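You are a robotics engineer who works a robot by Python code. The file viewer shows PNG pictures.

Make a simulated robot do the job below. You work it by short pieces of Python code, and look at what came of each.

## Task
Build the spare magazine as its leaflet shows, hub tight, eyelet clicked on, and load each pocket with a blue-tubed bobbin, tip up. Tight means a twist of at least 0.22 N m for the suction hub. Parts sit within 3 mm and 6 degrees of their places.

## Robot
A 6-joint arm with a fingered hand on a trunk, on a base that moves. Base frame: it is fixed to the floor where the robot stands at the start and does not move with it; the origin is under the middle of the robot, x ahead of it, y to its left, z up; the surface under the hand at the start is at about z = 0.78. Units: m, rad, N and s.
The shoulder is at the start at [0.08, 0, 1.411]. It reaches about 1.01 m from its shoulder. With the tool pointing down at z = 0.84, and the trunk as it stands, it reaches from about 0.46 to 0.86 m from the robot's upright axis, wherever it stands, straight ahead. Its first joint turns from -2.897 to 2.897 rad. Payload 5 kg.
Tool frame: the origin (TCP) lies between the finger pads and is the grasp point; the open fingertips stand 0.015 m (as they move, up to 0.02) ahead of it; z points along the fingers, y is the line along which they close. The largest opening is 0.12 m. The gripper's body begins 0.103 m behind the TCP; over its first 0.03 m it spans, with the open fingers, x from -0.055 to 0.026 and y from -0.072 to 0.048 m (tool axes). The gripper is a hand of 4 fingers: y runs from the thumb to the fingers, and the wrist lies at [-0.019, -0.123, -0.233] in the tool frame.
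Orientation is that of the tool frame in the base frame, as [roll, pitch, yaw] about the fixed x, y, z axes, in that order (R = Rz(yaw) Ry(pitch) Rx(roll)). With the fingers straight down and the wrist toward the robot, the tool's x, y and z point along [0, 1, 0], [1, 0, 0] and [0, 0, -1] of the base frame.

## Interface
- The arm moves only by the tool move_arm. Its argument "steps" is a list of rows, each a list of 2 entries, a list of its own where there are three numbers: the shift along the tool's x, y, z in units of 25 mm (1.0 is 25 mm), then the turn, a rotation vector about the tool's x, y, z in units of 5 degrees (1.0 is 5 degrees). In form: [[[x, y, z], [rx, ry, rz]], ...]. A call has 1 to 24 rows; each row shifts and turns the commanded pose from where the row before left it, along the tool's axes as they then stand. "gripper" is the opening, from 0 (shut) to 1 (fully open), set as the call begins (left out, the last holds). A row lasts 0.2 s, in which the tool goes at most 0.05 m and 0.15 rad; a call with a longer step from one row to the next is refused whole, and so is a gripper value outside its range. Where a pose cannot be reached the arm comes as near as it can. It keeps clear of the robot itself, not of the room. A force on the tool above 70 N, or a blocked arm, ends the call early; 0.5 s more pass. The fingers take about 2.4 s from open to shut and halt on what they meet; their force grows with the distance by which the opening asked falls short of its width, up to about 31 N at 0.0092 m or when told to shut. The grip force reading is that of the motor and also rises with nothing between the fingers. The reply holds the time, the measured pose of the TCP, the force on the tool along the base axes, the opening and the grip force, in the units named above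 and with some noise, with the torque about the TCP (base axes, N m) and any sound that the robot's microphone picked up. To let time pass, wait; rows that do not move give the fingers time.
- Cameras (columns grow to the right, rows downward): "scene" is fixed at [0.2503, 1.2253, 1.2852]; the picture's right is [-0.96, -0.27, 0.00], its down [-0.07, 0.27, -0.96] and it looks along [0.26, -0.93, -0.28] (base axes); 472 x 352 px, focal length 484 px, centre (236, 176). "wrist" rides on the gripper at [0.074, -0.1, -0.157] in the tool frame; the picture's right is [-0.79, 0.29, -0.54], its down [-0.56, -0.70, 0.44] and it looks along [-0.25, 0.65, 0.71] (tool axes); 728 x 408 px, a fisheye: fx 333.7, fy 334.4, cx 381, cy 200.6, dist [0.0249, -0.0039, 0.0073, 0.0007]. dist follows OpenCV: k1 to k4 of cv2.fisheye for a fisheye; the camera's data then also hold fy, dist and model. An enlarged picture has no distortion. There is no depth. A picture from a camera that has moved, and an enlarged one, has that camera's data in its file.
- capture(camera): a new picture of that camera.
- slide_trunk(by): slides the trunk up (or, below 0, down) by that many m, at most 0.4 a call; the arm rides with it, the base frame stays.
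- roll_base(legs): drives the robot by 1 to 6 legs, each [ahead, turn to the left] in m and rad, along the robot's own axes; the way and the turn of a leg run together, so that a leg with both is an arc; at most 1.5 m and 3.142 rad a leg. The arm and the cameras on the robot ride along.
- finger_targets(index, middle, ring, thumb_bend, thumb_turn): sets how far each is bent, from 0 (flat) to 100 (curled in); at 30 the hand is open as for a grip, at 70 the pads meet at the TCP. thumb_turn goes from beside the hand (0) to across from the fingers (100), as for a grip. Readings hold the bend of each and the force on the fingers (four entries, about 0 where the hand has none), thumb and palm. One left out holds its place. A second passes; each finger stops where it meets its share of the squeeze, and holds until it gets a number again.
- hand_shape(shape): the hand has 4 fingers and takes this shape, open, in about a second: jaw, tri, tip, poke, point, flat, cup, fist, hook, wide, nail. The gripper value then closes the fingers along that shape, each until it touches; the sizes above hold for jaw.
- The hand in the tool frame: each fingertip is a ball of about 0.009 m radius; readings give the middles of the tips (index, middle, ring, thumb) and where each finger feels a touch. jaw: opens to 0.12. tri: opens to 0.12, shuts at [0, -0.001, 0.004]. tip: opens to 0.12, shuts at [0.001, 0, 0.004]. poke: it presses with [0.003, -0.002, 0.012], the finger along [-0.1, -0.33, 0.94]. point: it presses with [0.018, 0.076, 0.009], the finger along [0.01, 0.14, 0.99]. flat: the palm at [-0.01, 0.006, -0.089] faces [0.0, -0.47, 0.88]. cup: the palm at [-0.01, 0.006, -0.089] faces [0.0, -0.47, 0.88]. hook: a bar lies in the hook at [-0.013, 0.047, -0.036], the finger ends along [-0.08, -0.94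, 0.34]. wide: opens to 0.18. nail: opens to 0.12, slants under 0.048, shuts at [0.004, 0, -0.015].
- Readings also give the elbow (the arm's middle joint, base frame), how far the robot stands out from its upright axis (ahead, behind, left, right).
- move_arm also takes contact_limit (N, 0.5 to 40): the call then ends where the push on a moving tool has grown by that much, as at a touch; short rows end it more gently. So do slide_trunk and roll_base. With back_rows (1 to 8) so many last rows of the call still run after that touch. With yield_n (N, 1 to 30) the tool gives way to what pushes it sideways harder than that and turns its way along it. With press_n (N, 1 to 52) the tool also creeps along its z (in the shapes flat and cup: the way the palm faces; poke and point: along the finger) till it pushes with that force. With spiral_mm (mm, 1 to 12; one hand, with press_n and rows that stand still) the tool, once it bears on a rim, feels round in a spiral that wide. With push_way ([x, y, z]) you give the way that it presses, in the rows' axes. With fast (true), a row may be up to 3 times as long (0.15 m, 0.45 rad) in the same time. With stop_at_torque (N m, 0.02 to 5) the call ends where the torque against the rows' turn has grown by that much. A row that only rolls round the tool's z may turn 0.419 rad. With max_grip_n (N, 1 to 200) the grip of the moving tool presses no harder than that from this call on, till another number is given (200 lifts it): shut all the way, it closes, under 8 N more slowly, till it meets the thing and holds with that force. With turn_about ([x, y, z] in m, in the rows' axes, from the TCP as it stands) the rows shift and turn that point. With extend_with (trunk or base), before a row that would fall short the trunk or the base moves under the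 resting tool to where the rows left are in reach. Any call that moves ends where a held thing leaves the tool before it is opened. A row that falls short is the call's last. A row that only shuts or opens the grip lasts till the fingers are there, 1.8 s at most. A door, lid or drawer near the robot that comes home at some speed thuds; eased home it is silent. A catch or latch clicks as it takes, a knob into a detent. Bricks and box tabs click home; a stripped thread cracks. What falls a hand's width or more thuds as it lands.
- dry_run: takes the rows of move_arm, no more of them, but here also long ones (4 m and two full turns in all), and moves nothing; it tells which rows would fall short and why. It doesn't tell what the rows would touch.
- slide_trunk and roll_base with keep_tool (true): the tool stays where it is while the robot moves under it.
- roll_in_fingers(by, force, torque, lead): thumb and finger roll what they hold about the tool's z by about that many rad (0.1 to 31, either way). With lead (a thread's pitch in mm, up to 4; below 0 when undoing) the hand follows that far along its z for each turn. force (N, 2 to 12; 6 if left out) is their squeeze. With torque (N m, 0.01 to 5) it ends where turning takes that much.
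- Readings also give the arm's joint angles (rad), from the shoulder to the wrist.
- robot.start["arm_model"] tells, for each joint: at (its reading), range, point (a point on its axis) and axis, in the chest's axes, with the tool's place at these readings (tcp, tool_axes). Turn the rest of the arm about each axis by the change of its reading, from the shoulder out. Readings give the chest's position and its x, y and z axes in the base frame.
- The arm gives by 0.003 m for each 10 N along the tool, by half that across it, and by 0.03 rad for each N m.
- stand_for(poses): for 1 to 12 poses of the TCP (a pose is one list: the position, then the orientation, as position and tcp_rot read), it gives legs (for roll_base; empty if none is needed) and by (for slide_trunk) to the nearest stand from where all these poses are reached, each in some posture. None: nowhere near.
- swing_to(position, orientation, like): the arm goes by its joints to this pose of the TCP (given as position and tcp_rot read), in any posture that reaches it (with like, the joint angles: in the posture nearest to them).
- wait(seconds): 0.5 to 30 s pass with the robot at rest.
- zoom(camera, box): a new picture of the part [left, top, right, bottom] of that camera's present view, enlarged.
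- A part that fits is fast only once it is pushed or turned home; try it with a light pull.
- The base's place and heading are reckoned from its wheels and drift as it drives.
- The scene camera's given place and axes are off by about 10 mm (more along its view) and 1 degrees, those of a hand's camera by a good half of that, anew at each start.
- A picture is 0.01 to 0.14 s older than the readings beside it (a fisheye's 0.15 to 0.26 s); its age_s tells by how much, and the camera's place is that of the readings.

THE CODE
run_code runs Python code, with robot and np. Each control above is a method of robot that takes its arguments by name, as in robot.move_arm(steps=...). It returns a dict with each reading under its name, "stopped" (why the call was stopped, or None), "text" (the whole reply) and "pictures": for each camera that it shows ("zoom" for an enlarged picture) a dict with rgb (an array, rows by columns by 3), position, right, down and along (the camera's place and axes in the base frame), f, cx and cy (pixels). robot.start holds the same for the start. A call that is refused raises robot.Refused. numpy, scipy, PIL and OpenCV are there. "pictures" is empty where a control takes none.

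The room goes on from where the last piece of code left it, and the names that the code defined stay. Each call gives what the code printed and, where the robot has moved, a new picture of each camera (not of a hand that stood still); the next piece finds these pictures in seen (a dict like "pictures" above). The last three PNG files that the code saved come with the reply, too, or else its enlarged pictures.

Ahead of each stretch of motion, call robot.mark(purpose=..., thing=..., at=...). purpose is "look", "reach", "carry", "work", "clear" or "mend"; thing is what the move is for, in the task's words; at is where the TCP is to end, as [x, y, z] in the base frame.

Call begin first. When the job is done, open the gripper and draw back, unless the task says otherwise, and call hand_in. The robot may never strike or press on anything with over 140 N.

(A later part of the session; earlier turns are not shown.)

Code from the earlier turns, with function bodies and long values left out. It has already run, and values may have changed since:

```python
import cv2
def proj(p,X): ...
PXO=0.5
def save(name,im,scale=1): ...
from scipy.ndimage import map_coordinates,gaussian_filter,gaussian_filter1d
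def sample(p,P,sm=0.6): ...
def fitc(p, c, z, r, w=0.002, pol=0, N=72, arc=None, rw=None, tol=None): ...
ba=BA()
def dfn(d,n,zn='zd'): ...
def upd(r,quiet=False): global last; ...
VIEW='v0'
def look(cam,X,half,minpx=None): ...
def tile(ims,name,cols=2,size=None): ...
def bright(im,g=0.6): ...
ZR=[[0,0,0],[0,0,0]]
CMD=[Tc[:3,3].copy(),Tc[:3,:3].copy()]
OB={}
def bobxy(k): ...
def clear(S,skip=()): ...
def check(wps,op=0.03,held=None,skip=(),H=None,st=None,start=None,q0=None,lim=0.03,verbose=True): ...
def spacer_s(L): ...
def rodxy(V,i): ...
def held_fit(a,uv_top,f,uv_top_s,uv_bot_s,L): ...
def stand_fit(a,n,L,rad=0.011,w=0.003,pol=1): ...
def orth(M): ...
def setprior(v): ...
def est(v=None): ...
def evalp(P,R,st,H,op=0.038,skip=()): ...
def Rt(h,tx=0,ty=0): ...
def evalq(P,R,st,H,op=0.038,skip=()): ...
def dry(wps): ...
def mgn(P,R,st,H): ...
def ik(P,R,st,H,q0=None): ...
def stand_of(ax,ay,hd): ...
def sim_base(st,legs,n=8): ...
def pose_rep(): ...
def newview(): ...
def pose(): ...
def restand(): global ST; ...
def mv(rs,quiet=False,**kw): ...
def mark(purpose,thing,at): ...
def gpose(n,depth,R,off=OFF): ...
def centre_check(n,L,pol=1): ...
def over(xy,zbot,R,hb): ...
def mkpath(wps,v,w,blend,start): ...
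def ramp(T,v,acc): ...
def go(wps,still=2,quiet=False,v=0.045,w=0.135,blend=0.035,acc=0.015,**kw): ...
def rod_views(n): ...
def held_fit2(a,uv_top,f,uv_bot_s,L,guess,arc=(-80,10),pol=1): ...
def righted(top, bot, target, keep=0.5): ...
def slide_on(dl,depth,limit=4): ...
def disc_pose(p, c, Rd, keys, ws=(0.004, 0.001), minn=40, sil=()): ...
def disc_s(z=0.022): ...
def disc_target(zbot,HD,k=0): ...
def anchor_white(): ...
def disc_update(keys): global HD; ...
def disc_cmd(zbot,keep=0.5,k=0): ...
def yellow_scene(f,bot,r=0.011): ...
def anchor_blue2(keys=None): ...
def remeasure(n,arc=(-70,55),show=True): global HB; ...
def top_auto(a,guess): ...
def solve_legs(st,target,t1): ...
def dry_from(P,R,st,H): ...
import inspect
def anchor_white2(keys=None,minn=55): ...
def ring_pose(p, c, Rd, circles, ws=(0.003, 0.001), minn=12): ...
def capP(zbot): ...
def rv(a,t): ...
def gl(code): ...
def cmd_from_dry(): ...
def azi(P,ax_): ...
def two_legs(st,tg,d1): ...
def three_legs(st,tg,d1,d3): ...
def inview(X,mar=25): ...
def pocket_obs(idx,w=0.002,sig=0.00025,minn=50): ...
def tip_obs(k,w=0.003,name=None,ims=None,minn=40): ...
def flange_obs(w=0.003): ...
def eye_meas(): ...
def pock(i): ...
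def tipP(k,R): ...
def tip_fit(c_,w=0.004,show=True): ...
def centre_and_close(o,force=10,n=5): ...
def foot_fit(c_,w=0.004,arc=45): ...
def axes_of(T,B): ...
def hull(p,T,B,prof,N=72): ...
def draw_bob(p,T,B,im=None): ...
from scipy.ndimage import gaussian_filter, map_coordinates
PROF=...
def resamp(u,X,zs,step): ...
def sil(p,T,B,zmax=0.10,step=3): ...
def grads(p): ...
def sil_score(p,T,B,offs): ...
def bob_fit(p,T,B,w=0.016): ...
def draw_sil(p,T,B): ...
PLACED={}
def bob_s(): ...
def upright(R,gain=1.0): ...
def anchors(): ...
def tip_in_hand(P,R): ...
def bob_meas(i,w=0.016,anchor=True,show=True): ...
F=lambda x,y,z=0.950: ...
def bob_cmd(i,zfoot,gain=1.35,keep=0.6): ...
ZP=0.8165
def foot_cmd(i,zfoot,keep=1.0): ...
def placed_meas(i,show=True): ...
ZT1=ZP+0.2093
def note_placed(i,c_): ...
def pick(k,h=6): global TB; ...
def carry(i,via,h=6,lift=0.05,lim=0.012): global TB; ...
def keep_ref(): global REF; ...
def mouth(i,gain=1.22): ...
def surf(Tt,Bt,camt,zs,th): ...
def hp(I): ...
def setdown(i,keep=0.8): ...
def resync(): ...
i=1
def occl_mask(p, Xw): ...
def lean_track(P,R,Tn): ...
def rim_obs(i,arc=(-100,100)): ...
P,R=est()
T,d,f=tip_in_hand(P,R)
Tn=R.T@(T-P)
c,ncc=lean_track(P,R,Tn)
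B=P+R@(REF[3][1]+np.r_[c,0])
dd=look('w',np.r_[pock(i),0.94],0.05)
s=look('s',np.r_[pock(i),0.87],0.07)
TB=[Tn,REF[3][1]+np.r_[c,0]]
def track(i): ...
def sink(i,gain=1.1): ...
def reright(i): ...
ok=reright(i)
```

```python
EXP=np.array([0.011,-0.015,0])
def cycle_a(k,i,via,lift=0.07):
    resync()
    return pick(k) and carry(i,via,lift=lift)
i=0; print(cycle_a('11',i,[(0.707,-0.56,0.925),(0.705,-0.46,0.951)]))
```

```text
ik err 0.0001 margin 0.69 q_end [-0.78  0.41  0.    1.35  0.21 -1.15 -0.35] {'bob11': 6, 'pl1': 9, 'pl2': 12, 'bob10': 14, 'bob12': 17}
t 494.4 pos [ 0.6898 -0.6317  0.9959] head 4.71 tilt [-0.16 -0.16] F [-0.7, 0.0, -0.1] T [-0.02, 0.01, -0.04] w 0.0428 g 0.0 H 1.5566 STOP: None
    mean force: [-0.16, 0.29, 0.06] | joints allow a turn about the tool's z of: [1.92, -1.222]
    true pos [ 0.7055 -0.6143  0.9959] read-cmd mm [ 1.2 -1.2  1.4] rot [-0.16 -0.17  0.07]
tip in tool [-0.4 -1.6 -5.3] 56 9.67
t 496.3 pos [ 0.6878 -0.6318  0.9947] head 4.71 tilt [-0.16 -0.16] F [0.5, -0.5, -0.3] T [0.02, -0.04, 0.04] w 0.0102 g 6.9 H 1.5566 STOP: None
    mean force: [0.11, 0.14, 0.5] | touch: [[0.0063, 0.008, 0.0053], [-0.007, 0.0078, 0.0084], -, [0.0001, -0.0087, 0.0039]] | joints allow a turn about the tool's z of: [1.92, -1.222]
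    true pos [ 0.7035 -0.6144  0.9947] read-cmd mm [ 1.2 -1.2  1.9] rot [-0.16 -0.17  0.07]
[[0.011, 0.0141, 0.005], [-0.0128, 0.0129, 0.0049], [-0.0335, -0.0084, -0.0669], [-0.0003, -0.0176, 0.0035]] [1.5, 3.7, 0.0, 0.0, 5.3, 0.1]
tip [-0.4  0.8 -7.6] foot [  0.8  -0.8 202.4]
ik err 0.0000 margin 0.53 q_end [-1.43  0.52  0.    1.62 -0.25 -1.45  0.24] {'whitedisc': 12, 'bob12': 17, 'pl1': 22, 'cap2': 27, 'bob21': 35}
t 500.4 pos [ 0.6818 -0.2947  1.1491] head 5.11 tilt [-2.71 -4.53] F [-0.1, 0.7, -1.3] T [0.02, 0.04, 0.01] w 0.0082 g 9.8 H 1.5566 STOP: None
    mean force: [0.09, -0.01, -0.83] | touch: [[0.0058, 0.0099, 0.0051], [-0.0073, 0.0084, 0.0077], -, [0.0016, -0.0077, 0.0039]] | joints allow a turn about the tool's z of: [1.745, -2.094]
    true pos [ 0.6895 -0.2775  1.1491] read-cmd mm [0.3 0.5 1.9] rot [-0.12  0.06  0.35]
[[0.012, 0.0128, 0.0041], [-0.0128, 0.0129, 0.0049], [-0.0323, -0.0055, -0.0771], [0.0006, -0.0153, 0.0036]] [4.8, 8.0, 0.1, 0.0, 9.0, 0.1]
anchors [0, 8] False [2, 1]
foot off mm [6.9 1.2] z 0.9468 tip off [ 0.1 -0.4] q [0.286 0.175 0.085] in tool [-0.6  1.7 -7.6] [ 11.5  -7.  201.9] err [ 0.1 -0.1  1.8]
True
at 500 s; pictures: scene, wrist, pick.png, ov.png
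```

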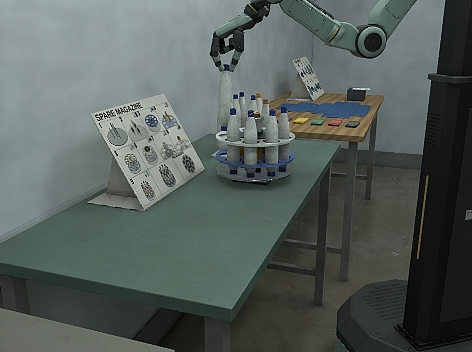

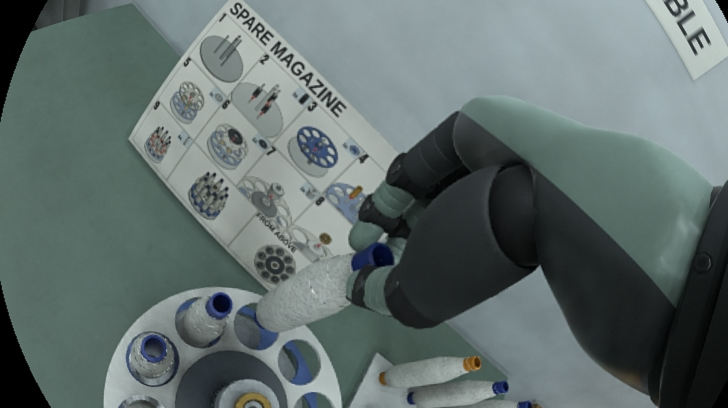

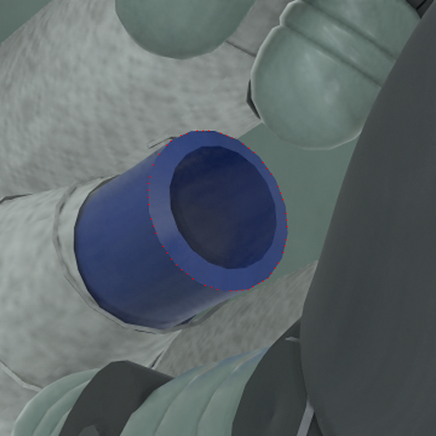

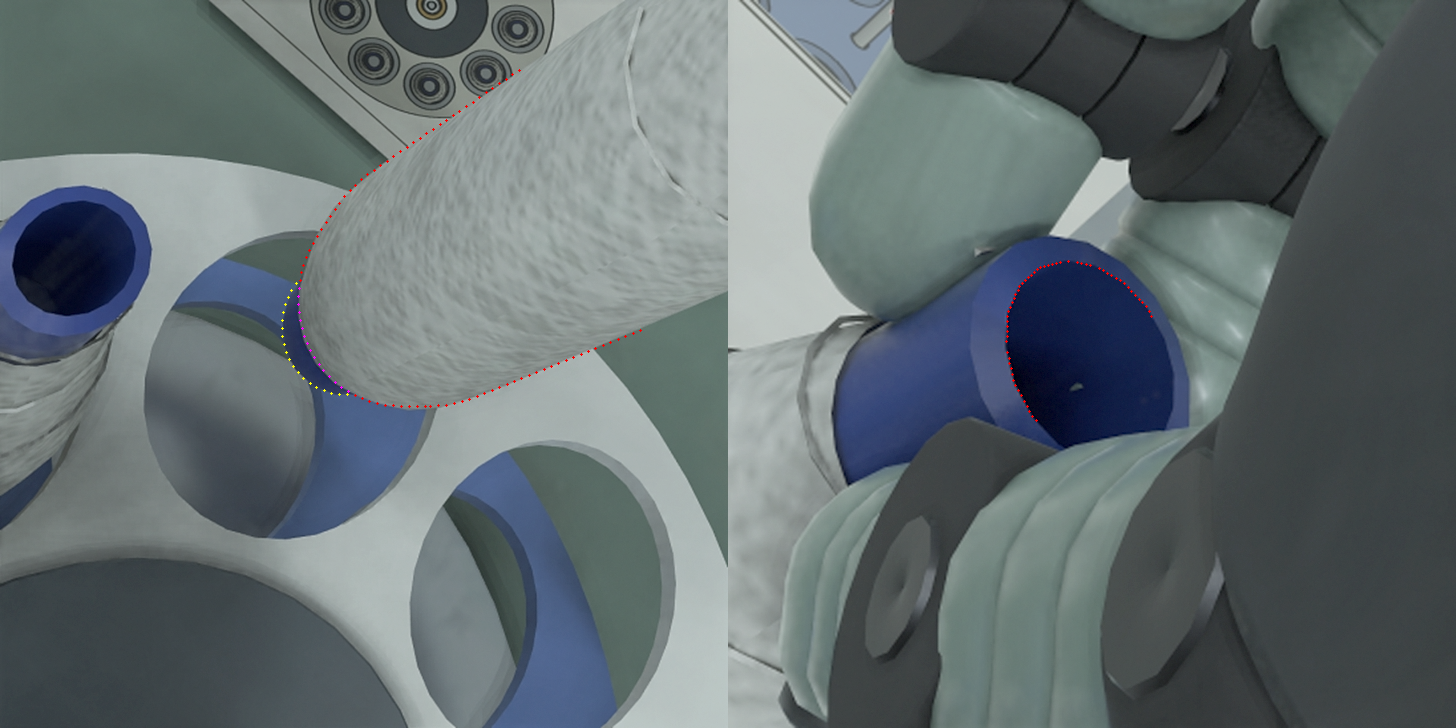

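```python
def cycle_b(i,gain=1.05):
    ok=sink(i,gain); print(ok)
    if ok: print(setdown(i))
cycle_b(i,1.0)
```

```text
t 503.3 pos [ 0.6805 -0.2956  1.0243] head 5.20 tilt [-3.15 -2.73] F [-0.9, 0.9, -1.3] T [0.03, -0.02, -0.01] w 0.0086 g 9.5 H 1.5566 STOP: None
    mean force: [0.02, -0.16, -0.56] | touch: [[0.0058, 0.0091, 0.0051], [-0.0078, 0.0074, 0.0073], -, [0.0011, -0.008, 0.0043]] | joints allow a turn about the tool's z of: [1.396, -1.745]
    true pos [ 0.6882 -0.2785  1.0243] read-cmd mm [-0.5 -1.1  1. ] rot [-0.15 -0.02  0.42]
anchors [0, 8] False [2, 1]
foot off (rigid) [0.2 0.1] tracked [-0.9  1.7] ncc 0.84 z 0.8218 tip off [-0.2 -0.1] err [-0.  -0.3  1. ]
True
t 505.1 pos [ 0.6811 -0.2979  1.0186] head 5.20 tilt [-3.15 -2.73] F [0.4, 0.2, -0.8] T [0.03, 0.01, -0.01] w 0.0107 g 10.3 H 1.5565 STOP: stopped in row 6: the force on the tool changed by as much as was asked; the commanded pose now lies on the row's line, as far along as the tool got
    touch: [[0.0066, 0.008, 0.0037], [-0.0071, 0.0081, 0.0079], -, [0.0015, -0.0098, 0.0036]] | joints allow a turn about the tool's z of: [1.396, -1.745] | stopped in row 6: the force on the tool changed by as much as was asked; the commanded pose now lies on the row's line, as far along as the tool got
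    true pos [ 0.6889 -0.2807  1.0186] read-cmd mm [0. 0. 0.] rot [0. 0. 0.]
STOPPED stopped in row 6: the force on the tool changed by as much as was asked; the commanded pose now lies on the row's line, as far along as the tool got
anchors [] False [2, 1]
FINAL off [-2.6 -1. ] 9.65 56 rim [-0.1 -0. ] 47 hand [ 0.6 -2.2 -5. ]
False
at 507 s; pictures: scene, wrist, sink.png, ov.png
```

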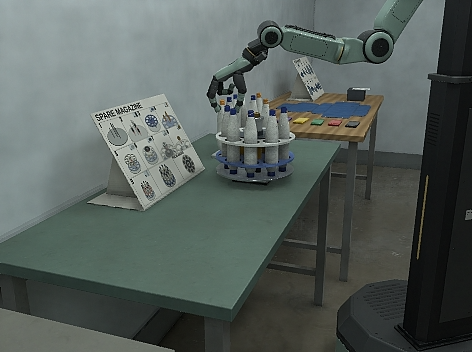

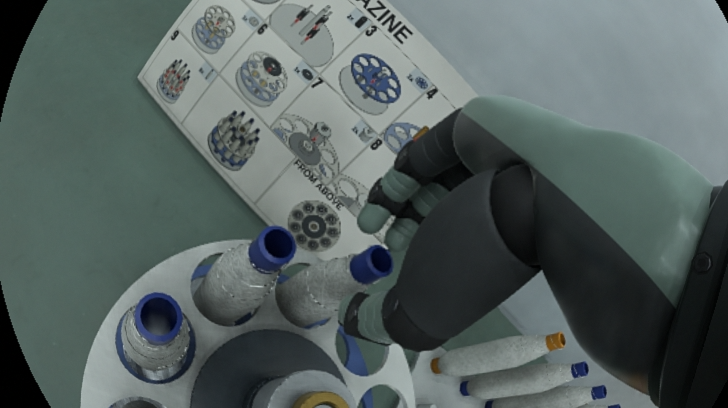

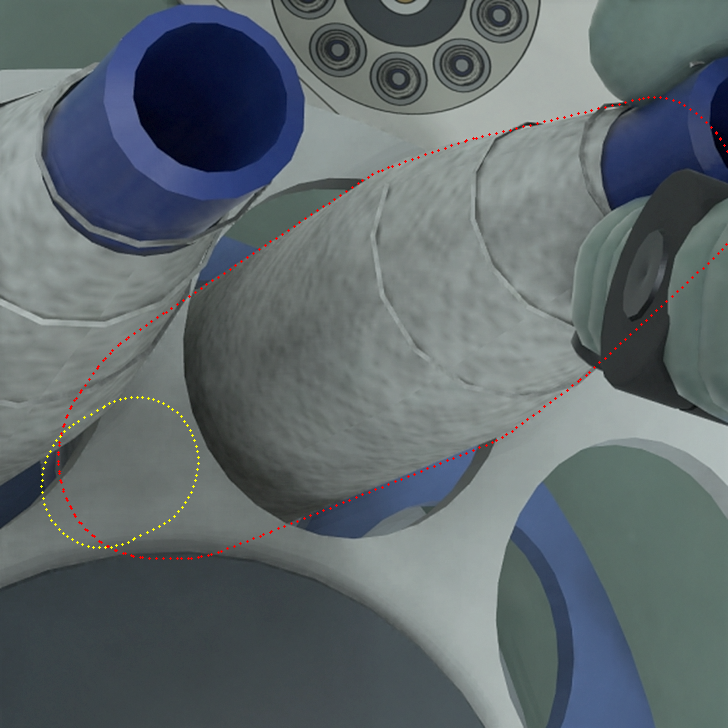

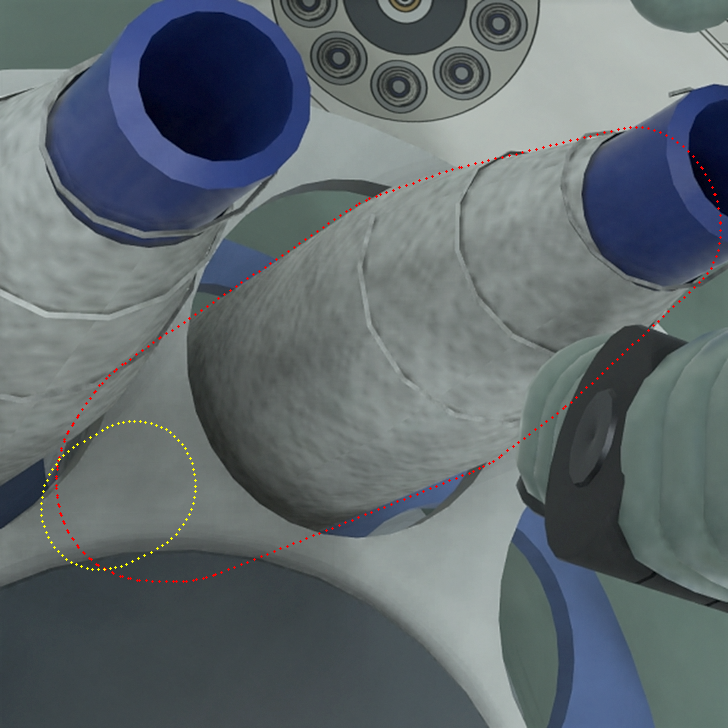

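```python
def final_meas(i):
    newview(); P_=dict(PLACED); PLACED.pop(i,None); anchors(); PLACED.update(P_)
    d,f=tip_fit(np.r_[pock(i),ZT1],0.006); dd=look('w',np.r_[pock(i),0.94],0.05); fp=fitc(dd,pock(i),ba.v['zd3'][0],0.0273,w=0.002,rw=0.0003)
    print('off',((f['c']-pock(i))*1000).round(1),round(f['r']*1000,2),f['n'],'rim',((fp['c']-pock(i))*1000).round(1),fp['n']); return f['c'],dd
c_,dd=final_meas(i)
ims=[]
for z in (1.0,0.86):
    s=look('s',np.r_[pock(i),z],0.045,minpx=14); ims.append(cv2.resize(draw_bob(s,np.r_[c_,ZP+0.21],np.r_[c_,ZP]),None,fx=2,fy=2,interpolation=cv2.INTER_CUBIC))
tile(ims,'b.png')
```

```text
anchors [] False [2, 1]
off [-2.6 -1. ] 9.65 54 rim [-0.1 -0. ] 48
at 507 s; pictures: b.png
```

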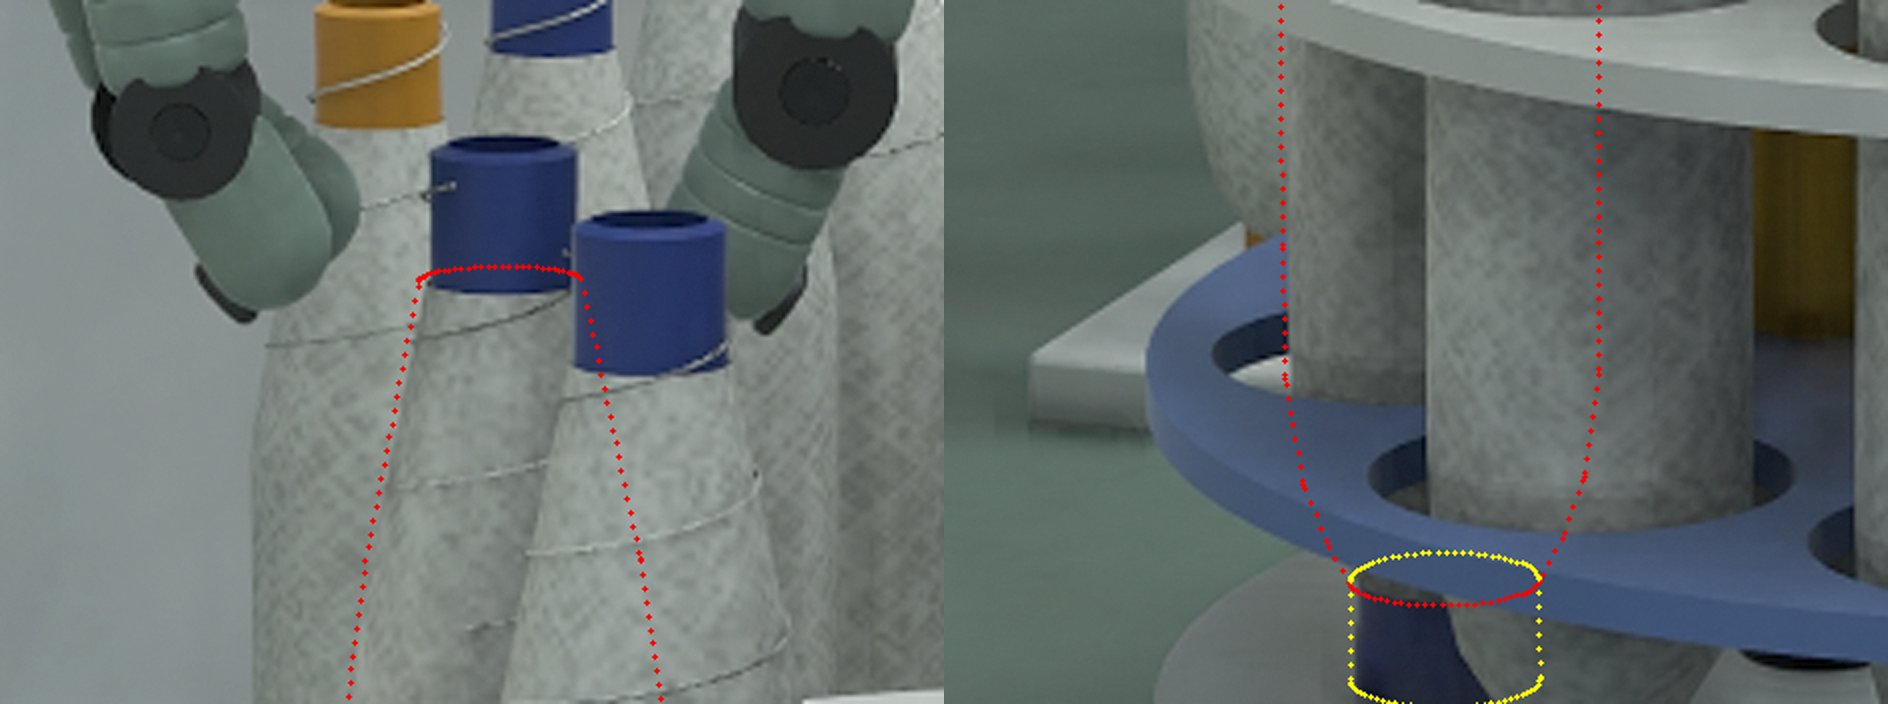

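```python
def regrip(i,c_):
    global TB
    PLACED.pop(i,None); OB.pop('pl%d'%i,None); n='pl%d'%i
    ba.obs=[o for o in ba.obs if not o['name'].startswith(n+'w')]; ba.v.pop(n,None); ba.pr.pop(n,None)
    P,R=est(); TB=[R.T@(np.r_[c_,ZT1]-P),R.T@(np.r_[c_,ZT1-0.21]-P)]; keep_ref(); o=TB[0]; print('tip in tool',o*1000)
    mark('mend','blue-tubed bobbin',np.r_[pock(i),1.02])
    resync(); r=mv([[list(np.r_[o[0]+0.0008,o[1]-0.001,0.0072+o[2]]/0.025),[0,0,0]]]+[ZR]*6,gripper=0.0,max_grip_n=10); print(r['fingertips'],r['finger forces'])
    r=go([(CMD[0]+[0,0,0.002],None),(CMD[0]+np.r_[pock(i)-c_,0.0045],None)],v=0.002,blend=0.001,still=3)
    TB[0]=np.array([-0.0008,0.0015,-0.0072]); return track(i)
print(regrip(i,c_))
```

```text
tip in tool [ 0.3038 -1.1498 -7.599 ]
t 508.9 pos [ 0.6792 -0.296   1.0181] head 5.21 tilt [-3.2  -2.85] F [0.9, 0.0, 0.8] T [-0.02, -0.01, -0.04] w 0.009 g 7.2 H 1.5566 STOP: None
    mean force: [0.04, -0.05, 0.23] | touch: [[0.006, 0.0079, 0.0048], [-0.006, 0.0064, 0.0101], -, [0.0022, -0.0096, 0.0038]] | joints allow a turn about the tool's z of: [1.396, -1.745]
    true pos [ 0.6869 -0.2789  1.0181] read-cmd mm [-0.5  0.4 -0.5] rot [-0.04 -0.12  0.01]
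[[0.0108, 0.0134, 0.0054], [-0.0107, 0.0107, 0.0051], [-0.0328, -0.0082, -0.0675], [0.001, -0.0173, 0.0035]] [2.3, 5.8, 0.0, 0.1, 6.9, 0.0]
t 510.5 pos [ 0.6821 -0.295   1.0215] head 5.26 tilt [-3.2 -2.8] F [-0.2, -0.7, -1.4] T [0.0, 0.01, -0.03] w 0.009 g 10.0 H 1.5566 STOP: None
    mean force: [0.11, 0.1, -0.75] | touch: [[0.0063, 0.0089, 0.0051], [-0.0061, 0.006, 0.0083], -, [0.0021, -0.0093, 0.004]] | joints allow a turn about the tool's z of: [1.396, -1.745]
    true pos [ 0.6898 -0.2778  1.0215] read-cmd mm [-0.2  0.5 -1.6] rot [-0.05 -0.06  0.06]
anchors [8] False [2, 1]
foot off (rigid) [-1.9  0.4] tracked [-1.9  0.4] ncc 0.23 z 0.8196 tip off [ 0.8 -0.4] err [ 0.1  0.3 -1. ]
False
at 511 s; pictures: scene, wrist, sink.png
```

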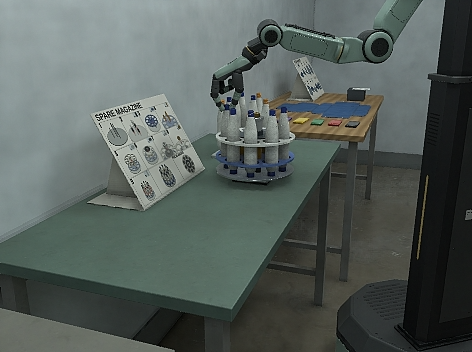

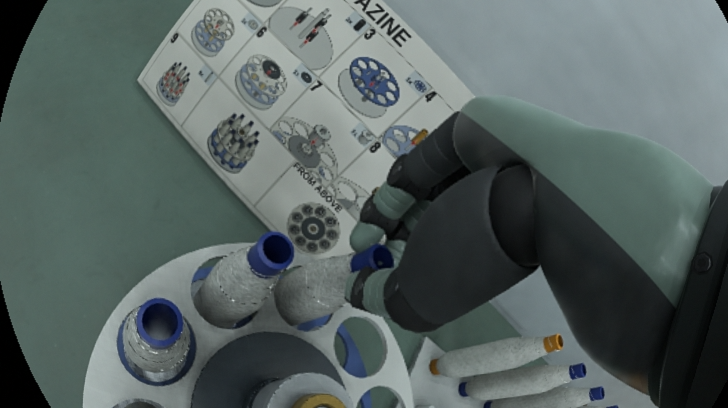

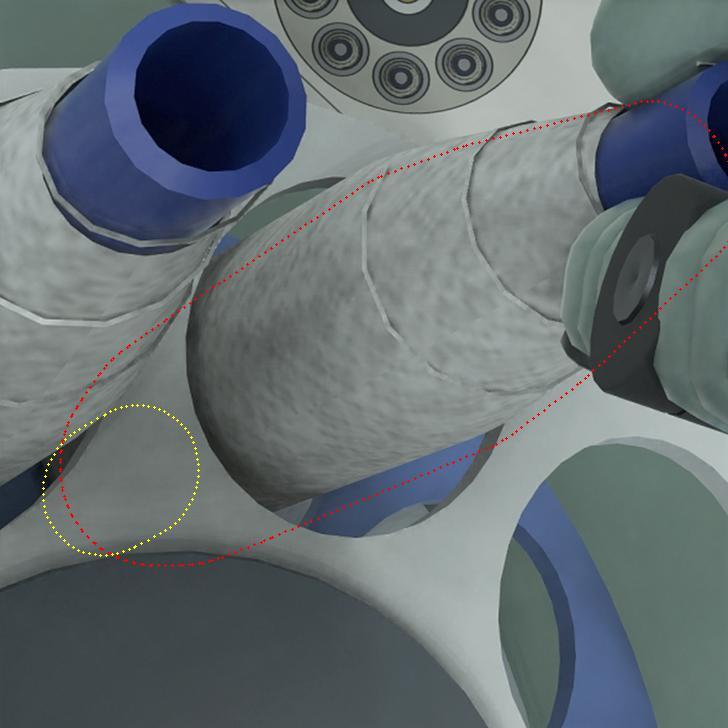

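```python
def edge_score(p,T,B,offs):
    ub,Xb,zb=hull(p,T,B,PROF); u,X,z,nr=resamp(ub,Xb,zb,3); o=p['position']; zd=ba.v['zd3'][0]
    t=(zd-o[2])/(X[:,2]-o[2]); q=o[:2]+t[:,None]*(X[:,:2]-o[:2])
    m=((X[:,2]>zd)|(np.linalg.norm(q-pock(CUR),axis=1)<0.025))&(z<0.15)&~occl_mask(p,X); u,X,z,nr=u[m],X[m],z[m],nr[m]
    fr=(1-z/0.21)[:,None]; gx,gy=grads(p)
    Jx=(proj(p,X+fr*[0.001,0,0])-proj(p,X))/0.001; Jy=(proj(p,X+fr*[0,0.001,0])-proj(p,X))/0.001
    U=u[None]+offs[:,0,None,None]*Jx[None]+offs[:,1,None,None]*Jy[None]-PXO
    g=np.stack([map_coordinates(gx[...,c],[U[...,1],U[...,0]],order=1)*nr[None,:,0]+map_coordinates(gy[...,c],[U[...,1],U[...,0]],order=1)*nr[None,:,1] for c in range(3)],-1)
    return np.sqrt(np.minimum(np.linalg.norm(gaussian_filter1d(g,2.5,axis=1),axis=-1),0.12)).mean(1)
def lean_track(P,R,Tn,verbose=False):
    p0,P0,R0_,(Tt,Bt)=REF; zs=np.arange(0.112,0.150,0.0005); th=np.radians(np.arange(-45,40,1.2)); camt=R0_.T@(p0['position']-P0); X,Z=surf(Tt,Bt,camt,zs,th)
    p1=look('w',P+R@(0.45*Bt+0.55*Tt),0.05); ok=~(occl_mask(p0,X@R0_.T+P0)|occl_mask(p1,X@R.T+P)); den=np.maximum(gaussian_filter(ok*1.,5),1e-3)
    def nm(I):
        I=np.nan_to_num(I); I=(I-gaussian_filter(I*ok,5)/den)[ok]; s=3*np.median(np.abs(I)); I=np.clip(I,-s,s); return (I-I.mean())/I.std()
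    I0=nm(sample(p0,X@R0_.T+P0).mean(-1)); fr=(Z/0.21)[...,None]; dT=Tn-Tt
    # across the view from the outline's edges, along it and the spin from the texture
    v=(camt-Bt)[:2]; v/=np.linalg.norm(v); w=np.array([-v[1],v[0]]); a=np.arange(-0.012,0.0121,0.0002)
    es=edge_score(p1,P+R@Tn,P+R@Bt,(R@np.c_[a[:,None]*w,0*a].T).T[:,:2]); ac=a[es.argmax()]
    def sc(al,ac,sp):
        X2,_=surf(Tt,Bt,camt,zs,th+sp); return (I0*nm(sample(p1,(X2+fr*dT+(1-fr)*np.r_[al*v+ac*w,0])@R.T+P).mean(-1))).mean()
    best=max((sc(al,ac,sp),al,sp) for al in np.arange(-0.012,0.0121,0.0006) for sp in np.radians(np.arange(-10,10.1,0.8)))
    best=max((sc(al,ac,sp),al,sp) for al in best[1]+np.arange(-0.0006,0.00061,0.00015) for sp in best[2]+np.radians(np.arange(-0.8,0.81,0.2)))
    print('   across %.1f (edge %.2f/%.2f) along %.1f spin %.1f ncc %.2f'%(ac*1000,es.max(),np.median(es),best[1]*1000,np.degrees(best[2]),best[0]))
    return best[1]*v+ac*w,best[0]
CUR=i; print(track(i)); P,R=est(); T=P+R@TB[0]; B=P+R@TB[1]
s=look('s',np.r_[pock(i),0.86],0.06,minpx=14); save('b.png',draw_bob(s,T,B),2)
```

```text
anchors [0, 8] False [2, 1]
   across 5.8 (edge 0.26/0.11) along 6.1 spin -10.8 ncc 0.61
foot off (rigid) [-1.9  0.4] tracked [-5.1  8.2] ncc 0.61 z 0.819 tip off [ 0.8 -0.4] err [ 0.1  0.2 -1. ]
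False
at 511 s; pictures: sink.png, b.png
```

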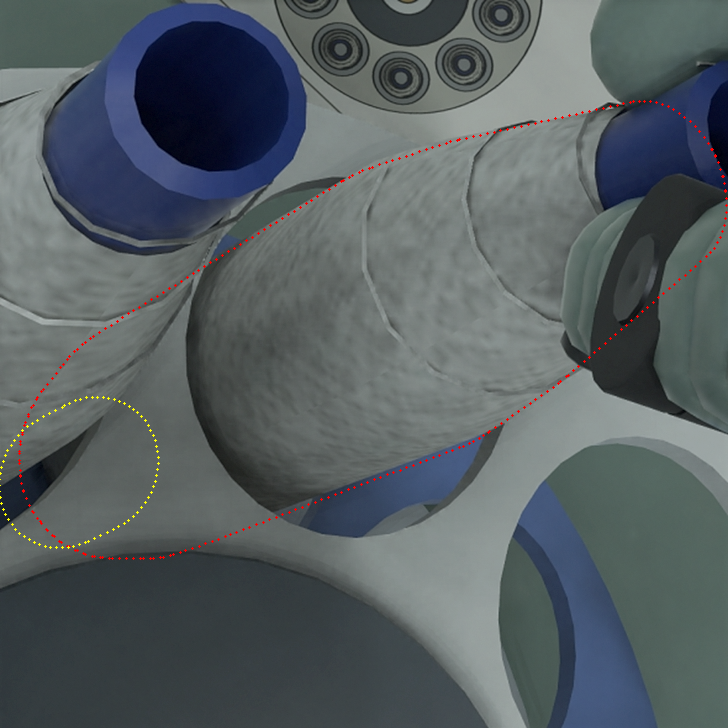

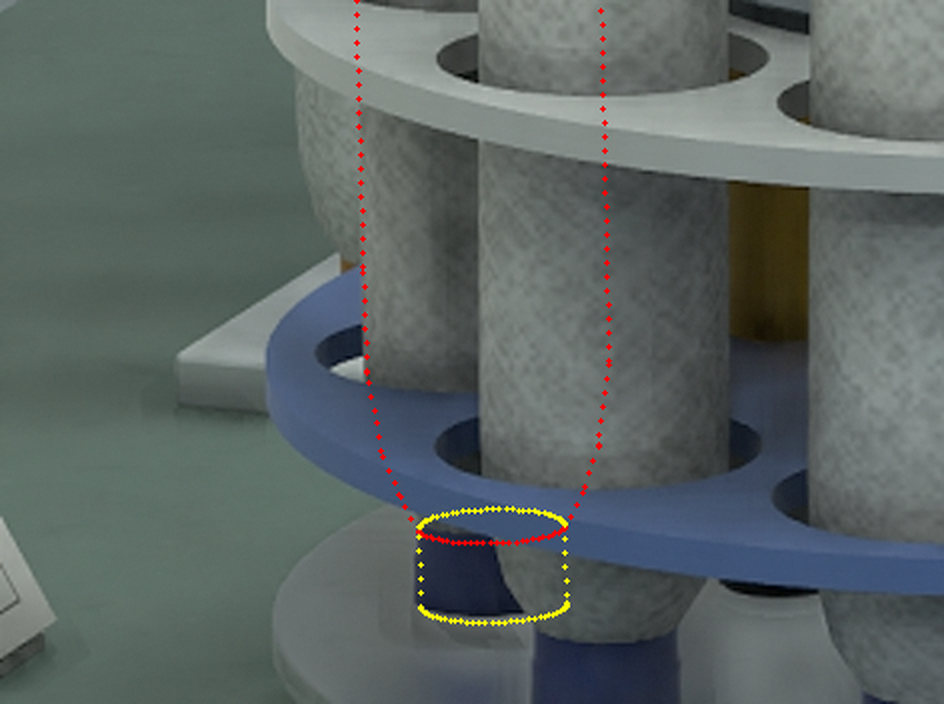

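```python
exec(inspect.getsource(lean_track).replace("np.arange(-10,10.1,0.8)","np.arange(-20,20.1,1.0)"))
TB[1]=TB[1]+R.T@np.array([0.00205,-0.0012,0]); keep_ref()
ok=reright(i); print(ok); P,R=est(); T=P+R@TB[0]; B=P+R@TB[1]
s=look('s',np.r_[pock(i),0.86],0.06,minpx=14); save('b.png',draw_bob(s,T,B),2)
```

```text
t 512.1 pos [ 0.6815 -0.2948  1.0217] head 5.12 tilt [-4.85 -3.73] F [0.3, 0.0, -0.3] T [-0.01, -0.01, 0.01] w 0.0086 g 10.2 H 1.5566 STOP: None
    mean force: [0.16, 0.19, -0.9] | touch: [[0.0066, 0.0082, 0.0046], [-0.0063, 0.0059, 0.0071], -, [0.0027, -0.0095, 0.0037]] | joints allow a turn about the tool's z of: [1.396, -1.745]
    true pos [ 0.6892 -0.2776  1.0217] read-cmd mm [-0.2  0.4 -2.3] rot [ 0.34 -0.01 -0.16]
anchors [8] False [2, 1]
   across -2.8 (edge 0.24/0.11) along 1.9 spin 2.4 ncc 0.82
foot off (rigid) [-0.1  1.2] tracked [-2.9 -0.7] ncc 0.82 z 0.8194 tip off [0.1 0.1] err [ 0.3  0.3 -1.3]
True
at 512 s; pictures: scene, wrist, sink.png, b.png
```

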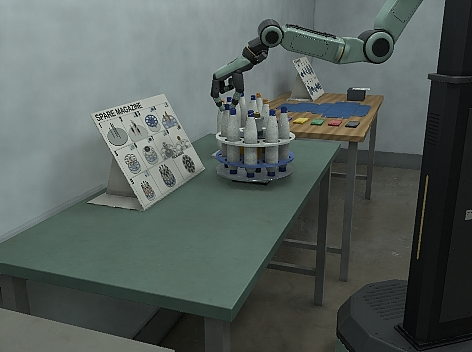

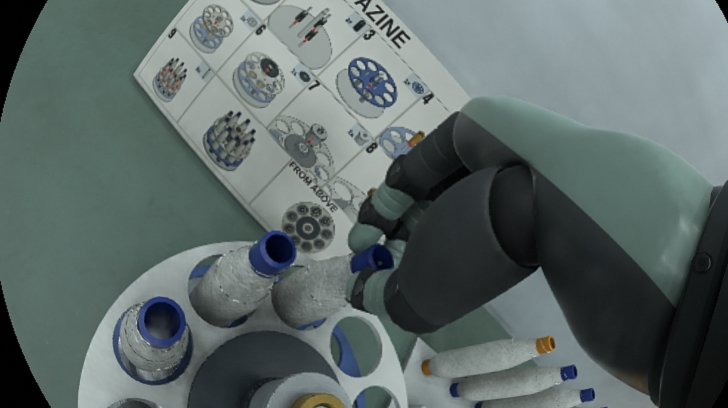

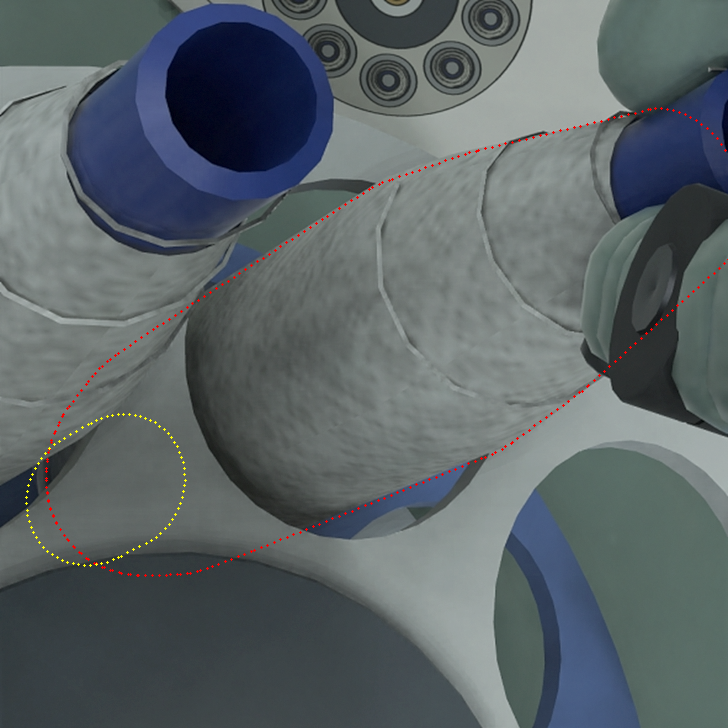

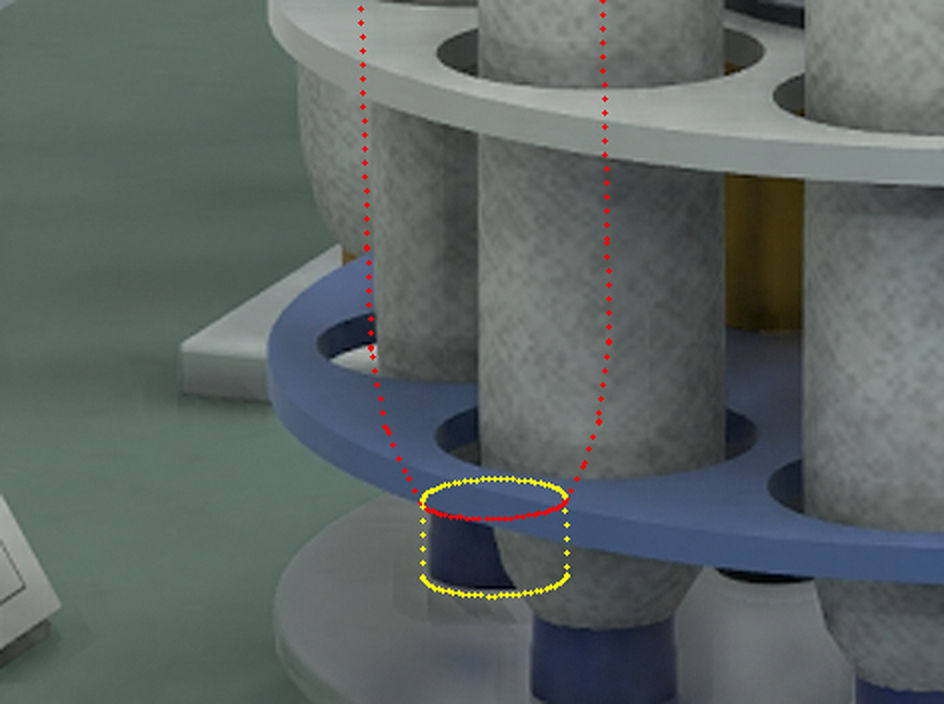

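```python
_pock=pock
def nudge(i):
    Pc=foot_cmd(i,ZP+0.003,keep=1.0)+[0.0004,0,0]; r=go([(Pc,None)],v=0.003,still=2); return track(i)
def setdown(i,keep=0.9):
    Pc=foot_cmd(i,ZP,keep=keep)+[0.0004,0,0]; P0=CMD[0].copy()
    r=go([(np.r_[Pc[:2],P0[2]-0.0005],None),(Pc-[0,0,0.003],None)],v=0.0013,blend=0.0003,contact_limit=2.0,still=0)
    if not r['stopped']:
        r=upd(robot.wait(seconds=0.5))
        if r['mean force'][2]<0: print('NO TOUCH'); return False
    mark('clear','blue-tubed bobbin',CMD[0]+[0,0,0.05])
    r=mv([ZR]*3,gripper=0.34,quiet=True)
    c_,dd=final_meas(i); print('hand',((est()[0]-P0)*1000).round(1))
    save('ov.png',draw_bob(dd,np.r_[c_,ZP+0.21],np.r_[c_,ZP])); note_placed(i,c_); tip_obs(None,name='pl%d'%i); return np.linalg.norm(c_-pock(i))<0.0025
if nudge(i): print(setdown(i))
```

```text
t 513.0 pos [ 0.6852 -0.2942  1.0244] head 5.11 tilt [-4.86 -3.62] F [1.6, 0.9, -1.7] T [-0.02, -0.03, 0.02] w 0.0082 g 10.4 H 1.5566 STOP: None
    mean force: [0.22, -0.18, -1.41] | touch: [[0.0062, 0.0078, 0.0046], [-0.0071, 0.0043, 0.0073], -, [0.0009, -0.0091, 0.0041]] | joints allow a turn about the tool's z of: [1.396, -1.745]
    true pos [ 0.6929 -0.277   1.0244] read-cmd mm [0.2 0.4 0.3] rot [ 0.33  0.1  -0.17]
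anchors [8] False [2, 1]
   across -2.6 (edge 0.24/0.11) along -0.2 spin -0.0 ncc 0.86
foot off (rigid) [-0.6  0.3] tracked [-1.4 -2.1] ncc 0.86 z 0.8206 tip off [2.8 1.1] err [-0.3  0.5 -0.4]
t 515.3 pos [ 0.6877 -0.2923  1.0174] head 5.11 tilt [-4.86 -3.62] F [-0.9, -0.5, 1.4] T [0.0, -0.01, 0.04] w 0.0072 g 9.6 H 1.5565 STOP: stopped in row 8: the force on the tool changed by as much as was asked; the commanded pose now lies on the row's line, as far along as the tool got
    touch: [[0.0061, 0.0066, 0.0042], [-0.0073, 0.005, 0.0079], -, [0.0008, -0.0099, 0.0051]] | joints allow a turn about the tool's z of: [1.222, -1.571] | stopped in row 8: the force on the tool changed by as much as was asked; the commanded pose now lies on the row's line, as far along as the tool got
    true pos [ 0.6953 -0.275   1.0174] read-cmd mm [0. 0. 0.] rot [0. 0. 0.]
STOPPED stopped in row 8: the force on the tool changed by as much as was asked; the commanded pose now lies on the row's line, as far along as the tool got
anchors [] False [2, 1]
off [2.3 0.8] 9.57 54 rim [-0.3  0.3] 32
hand [ 2.9  2.5 -7. ]
True
at 518 s; pictures: scene, wrist, sink.png, ov.png
```

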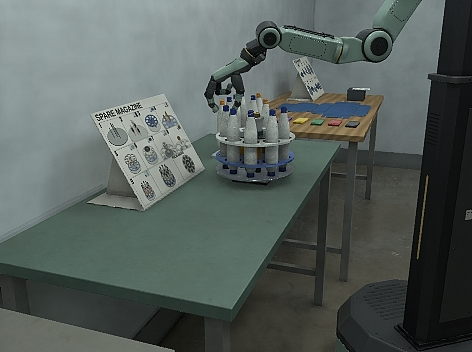

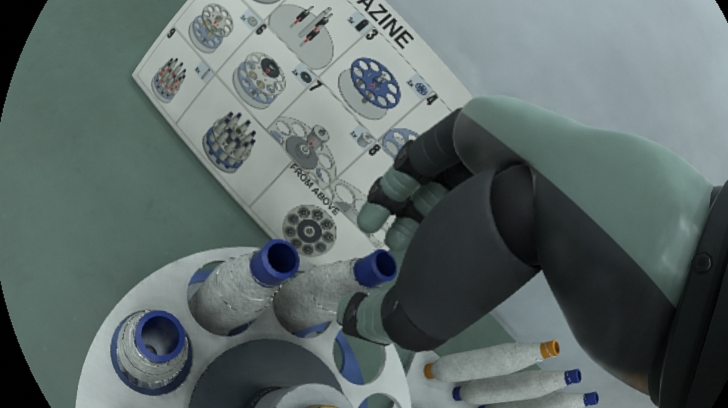

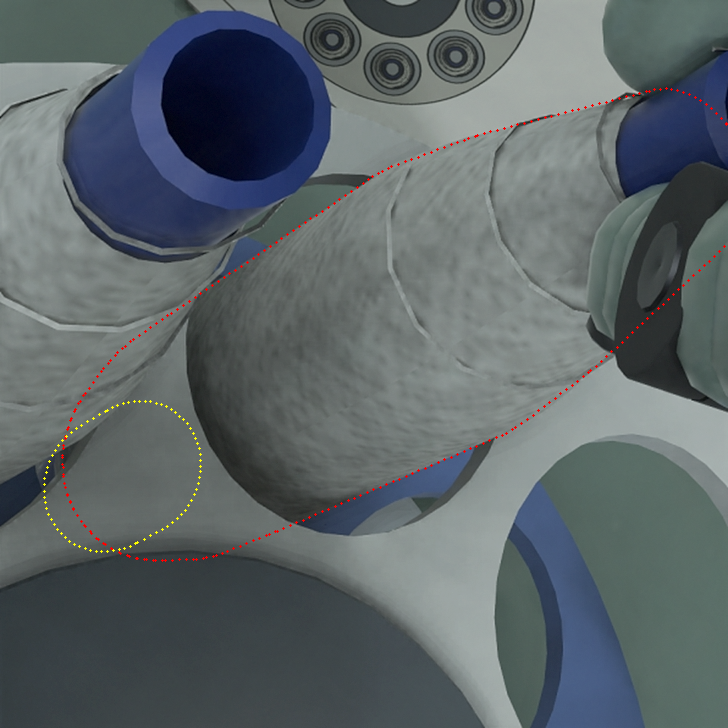

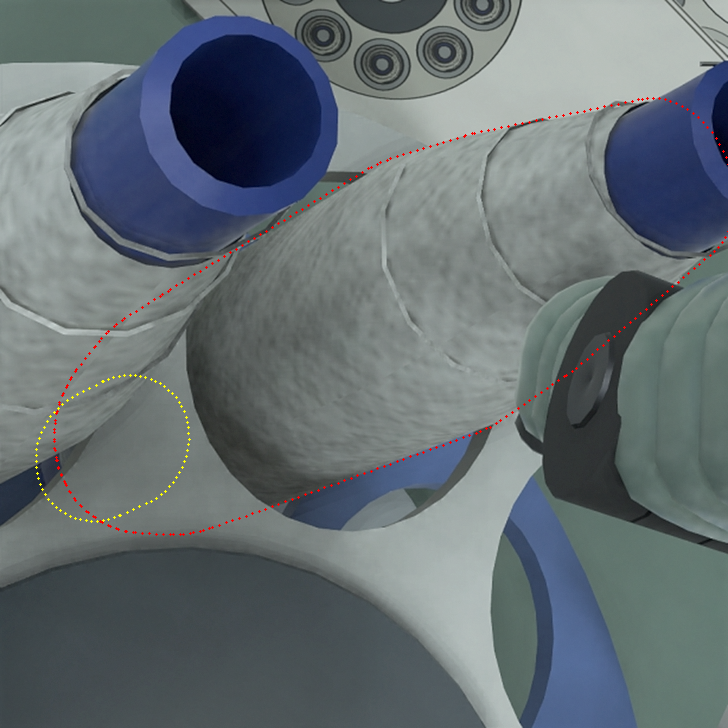

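```python
ims=[]
for j in (0,1,2,3):
    s=look('s',np.r_[pock(j),0.868],0.028,minpx=10); im=cv2.resize(bright(s['rgb'],0.7),None,fx=2,fy=2,interpolation=cv2.INTER_CUBIC)
    rt=s['right'][:2]/np.linalg.norm(s['right'][:2])
    for r_,z,c0,col in ((0.0273,0.863,pock(j),(255,0,0)),(0.0208,0.868,ba.v['pl%d'%j][:2],(255,255,0))):
        for sg in (-1,1):
            u=proj(s,np.r_[c0+sg*r_*rt,z])*2; cv2.line(im,(int(u[0]),int(u[1])-12),(int(u[0]),int(u[1])+12),col,1)
    ims.append(im); print(j,((ba.v['pl%d'%j][:2]-pock(j))*1000).round(1),ba.v['pl%d'%j][2].round(4),'mm/px',np.linalg.norm(s['position']-np.r_[pock(j),0.868])/s['f']/2*1000)
tile(ims,'b.png')
```

```text
0 [2.3 0.8] 1.0258 mm/px 0.1039115014028193
1 [ 0.5 -2.2] 1.0256 mm/px 0.1001172491571251
2 [1. 2.] 1.0257 mm/px 0.09814140449418134
3 [-1.9  0.5] 1.0258 mm/px 0.0990237811947122
at 518 s; pictures: b.png
```

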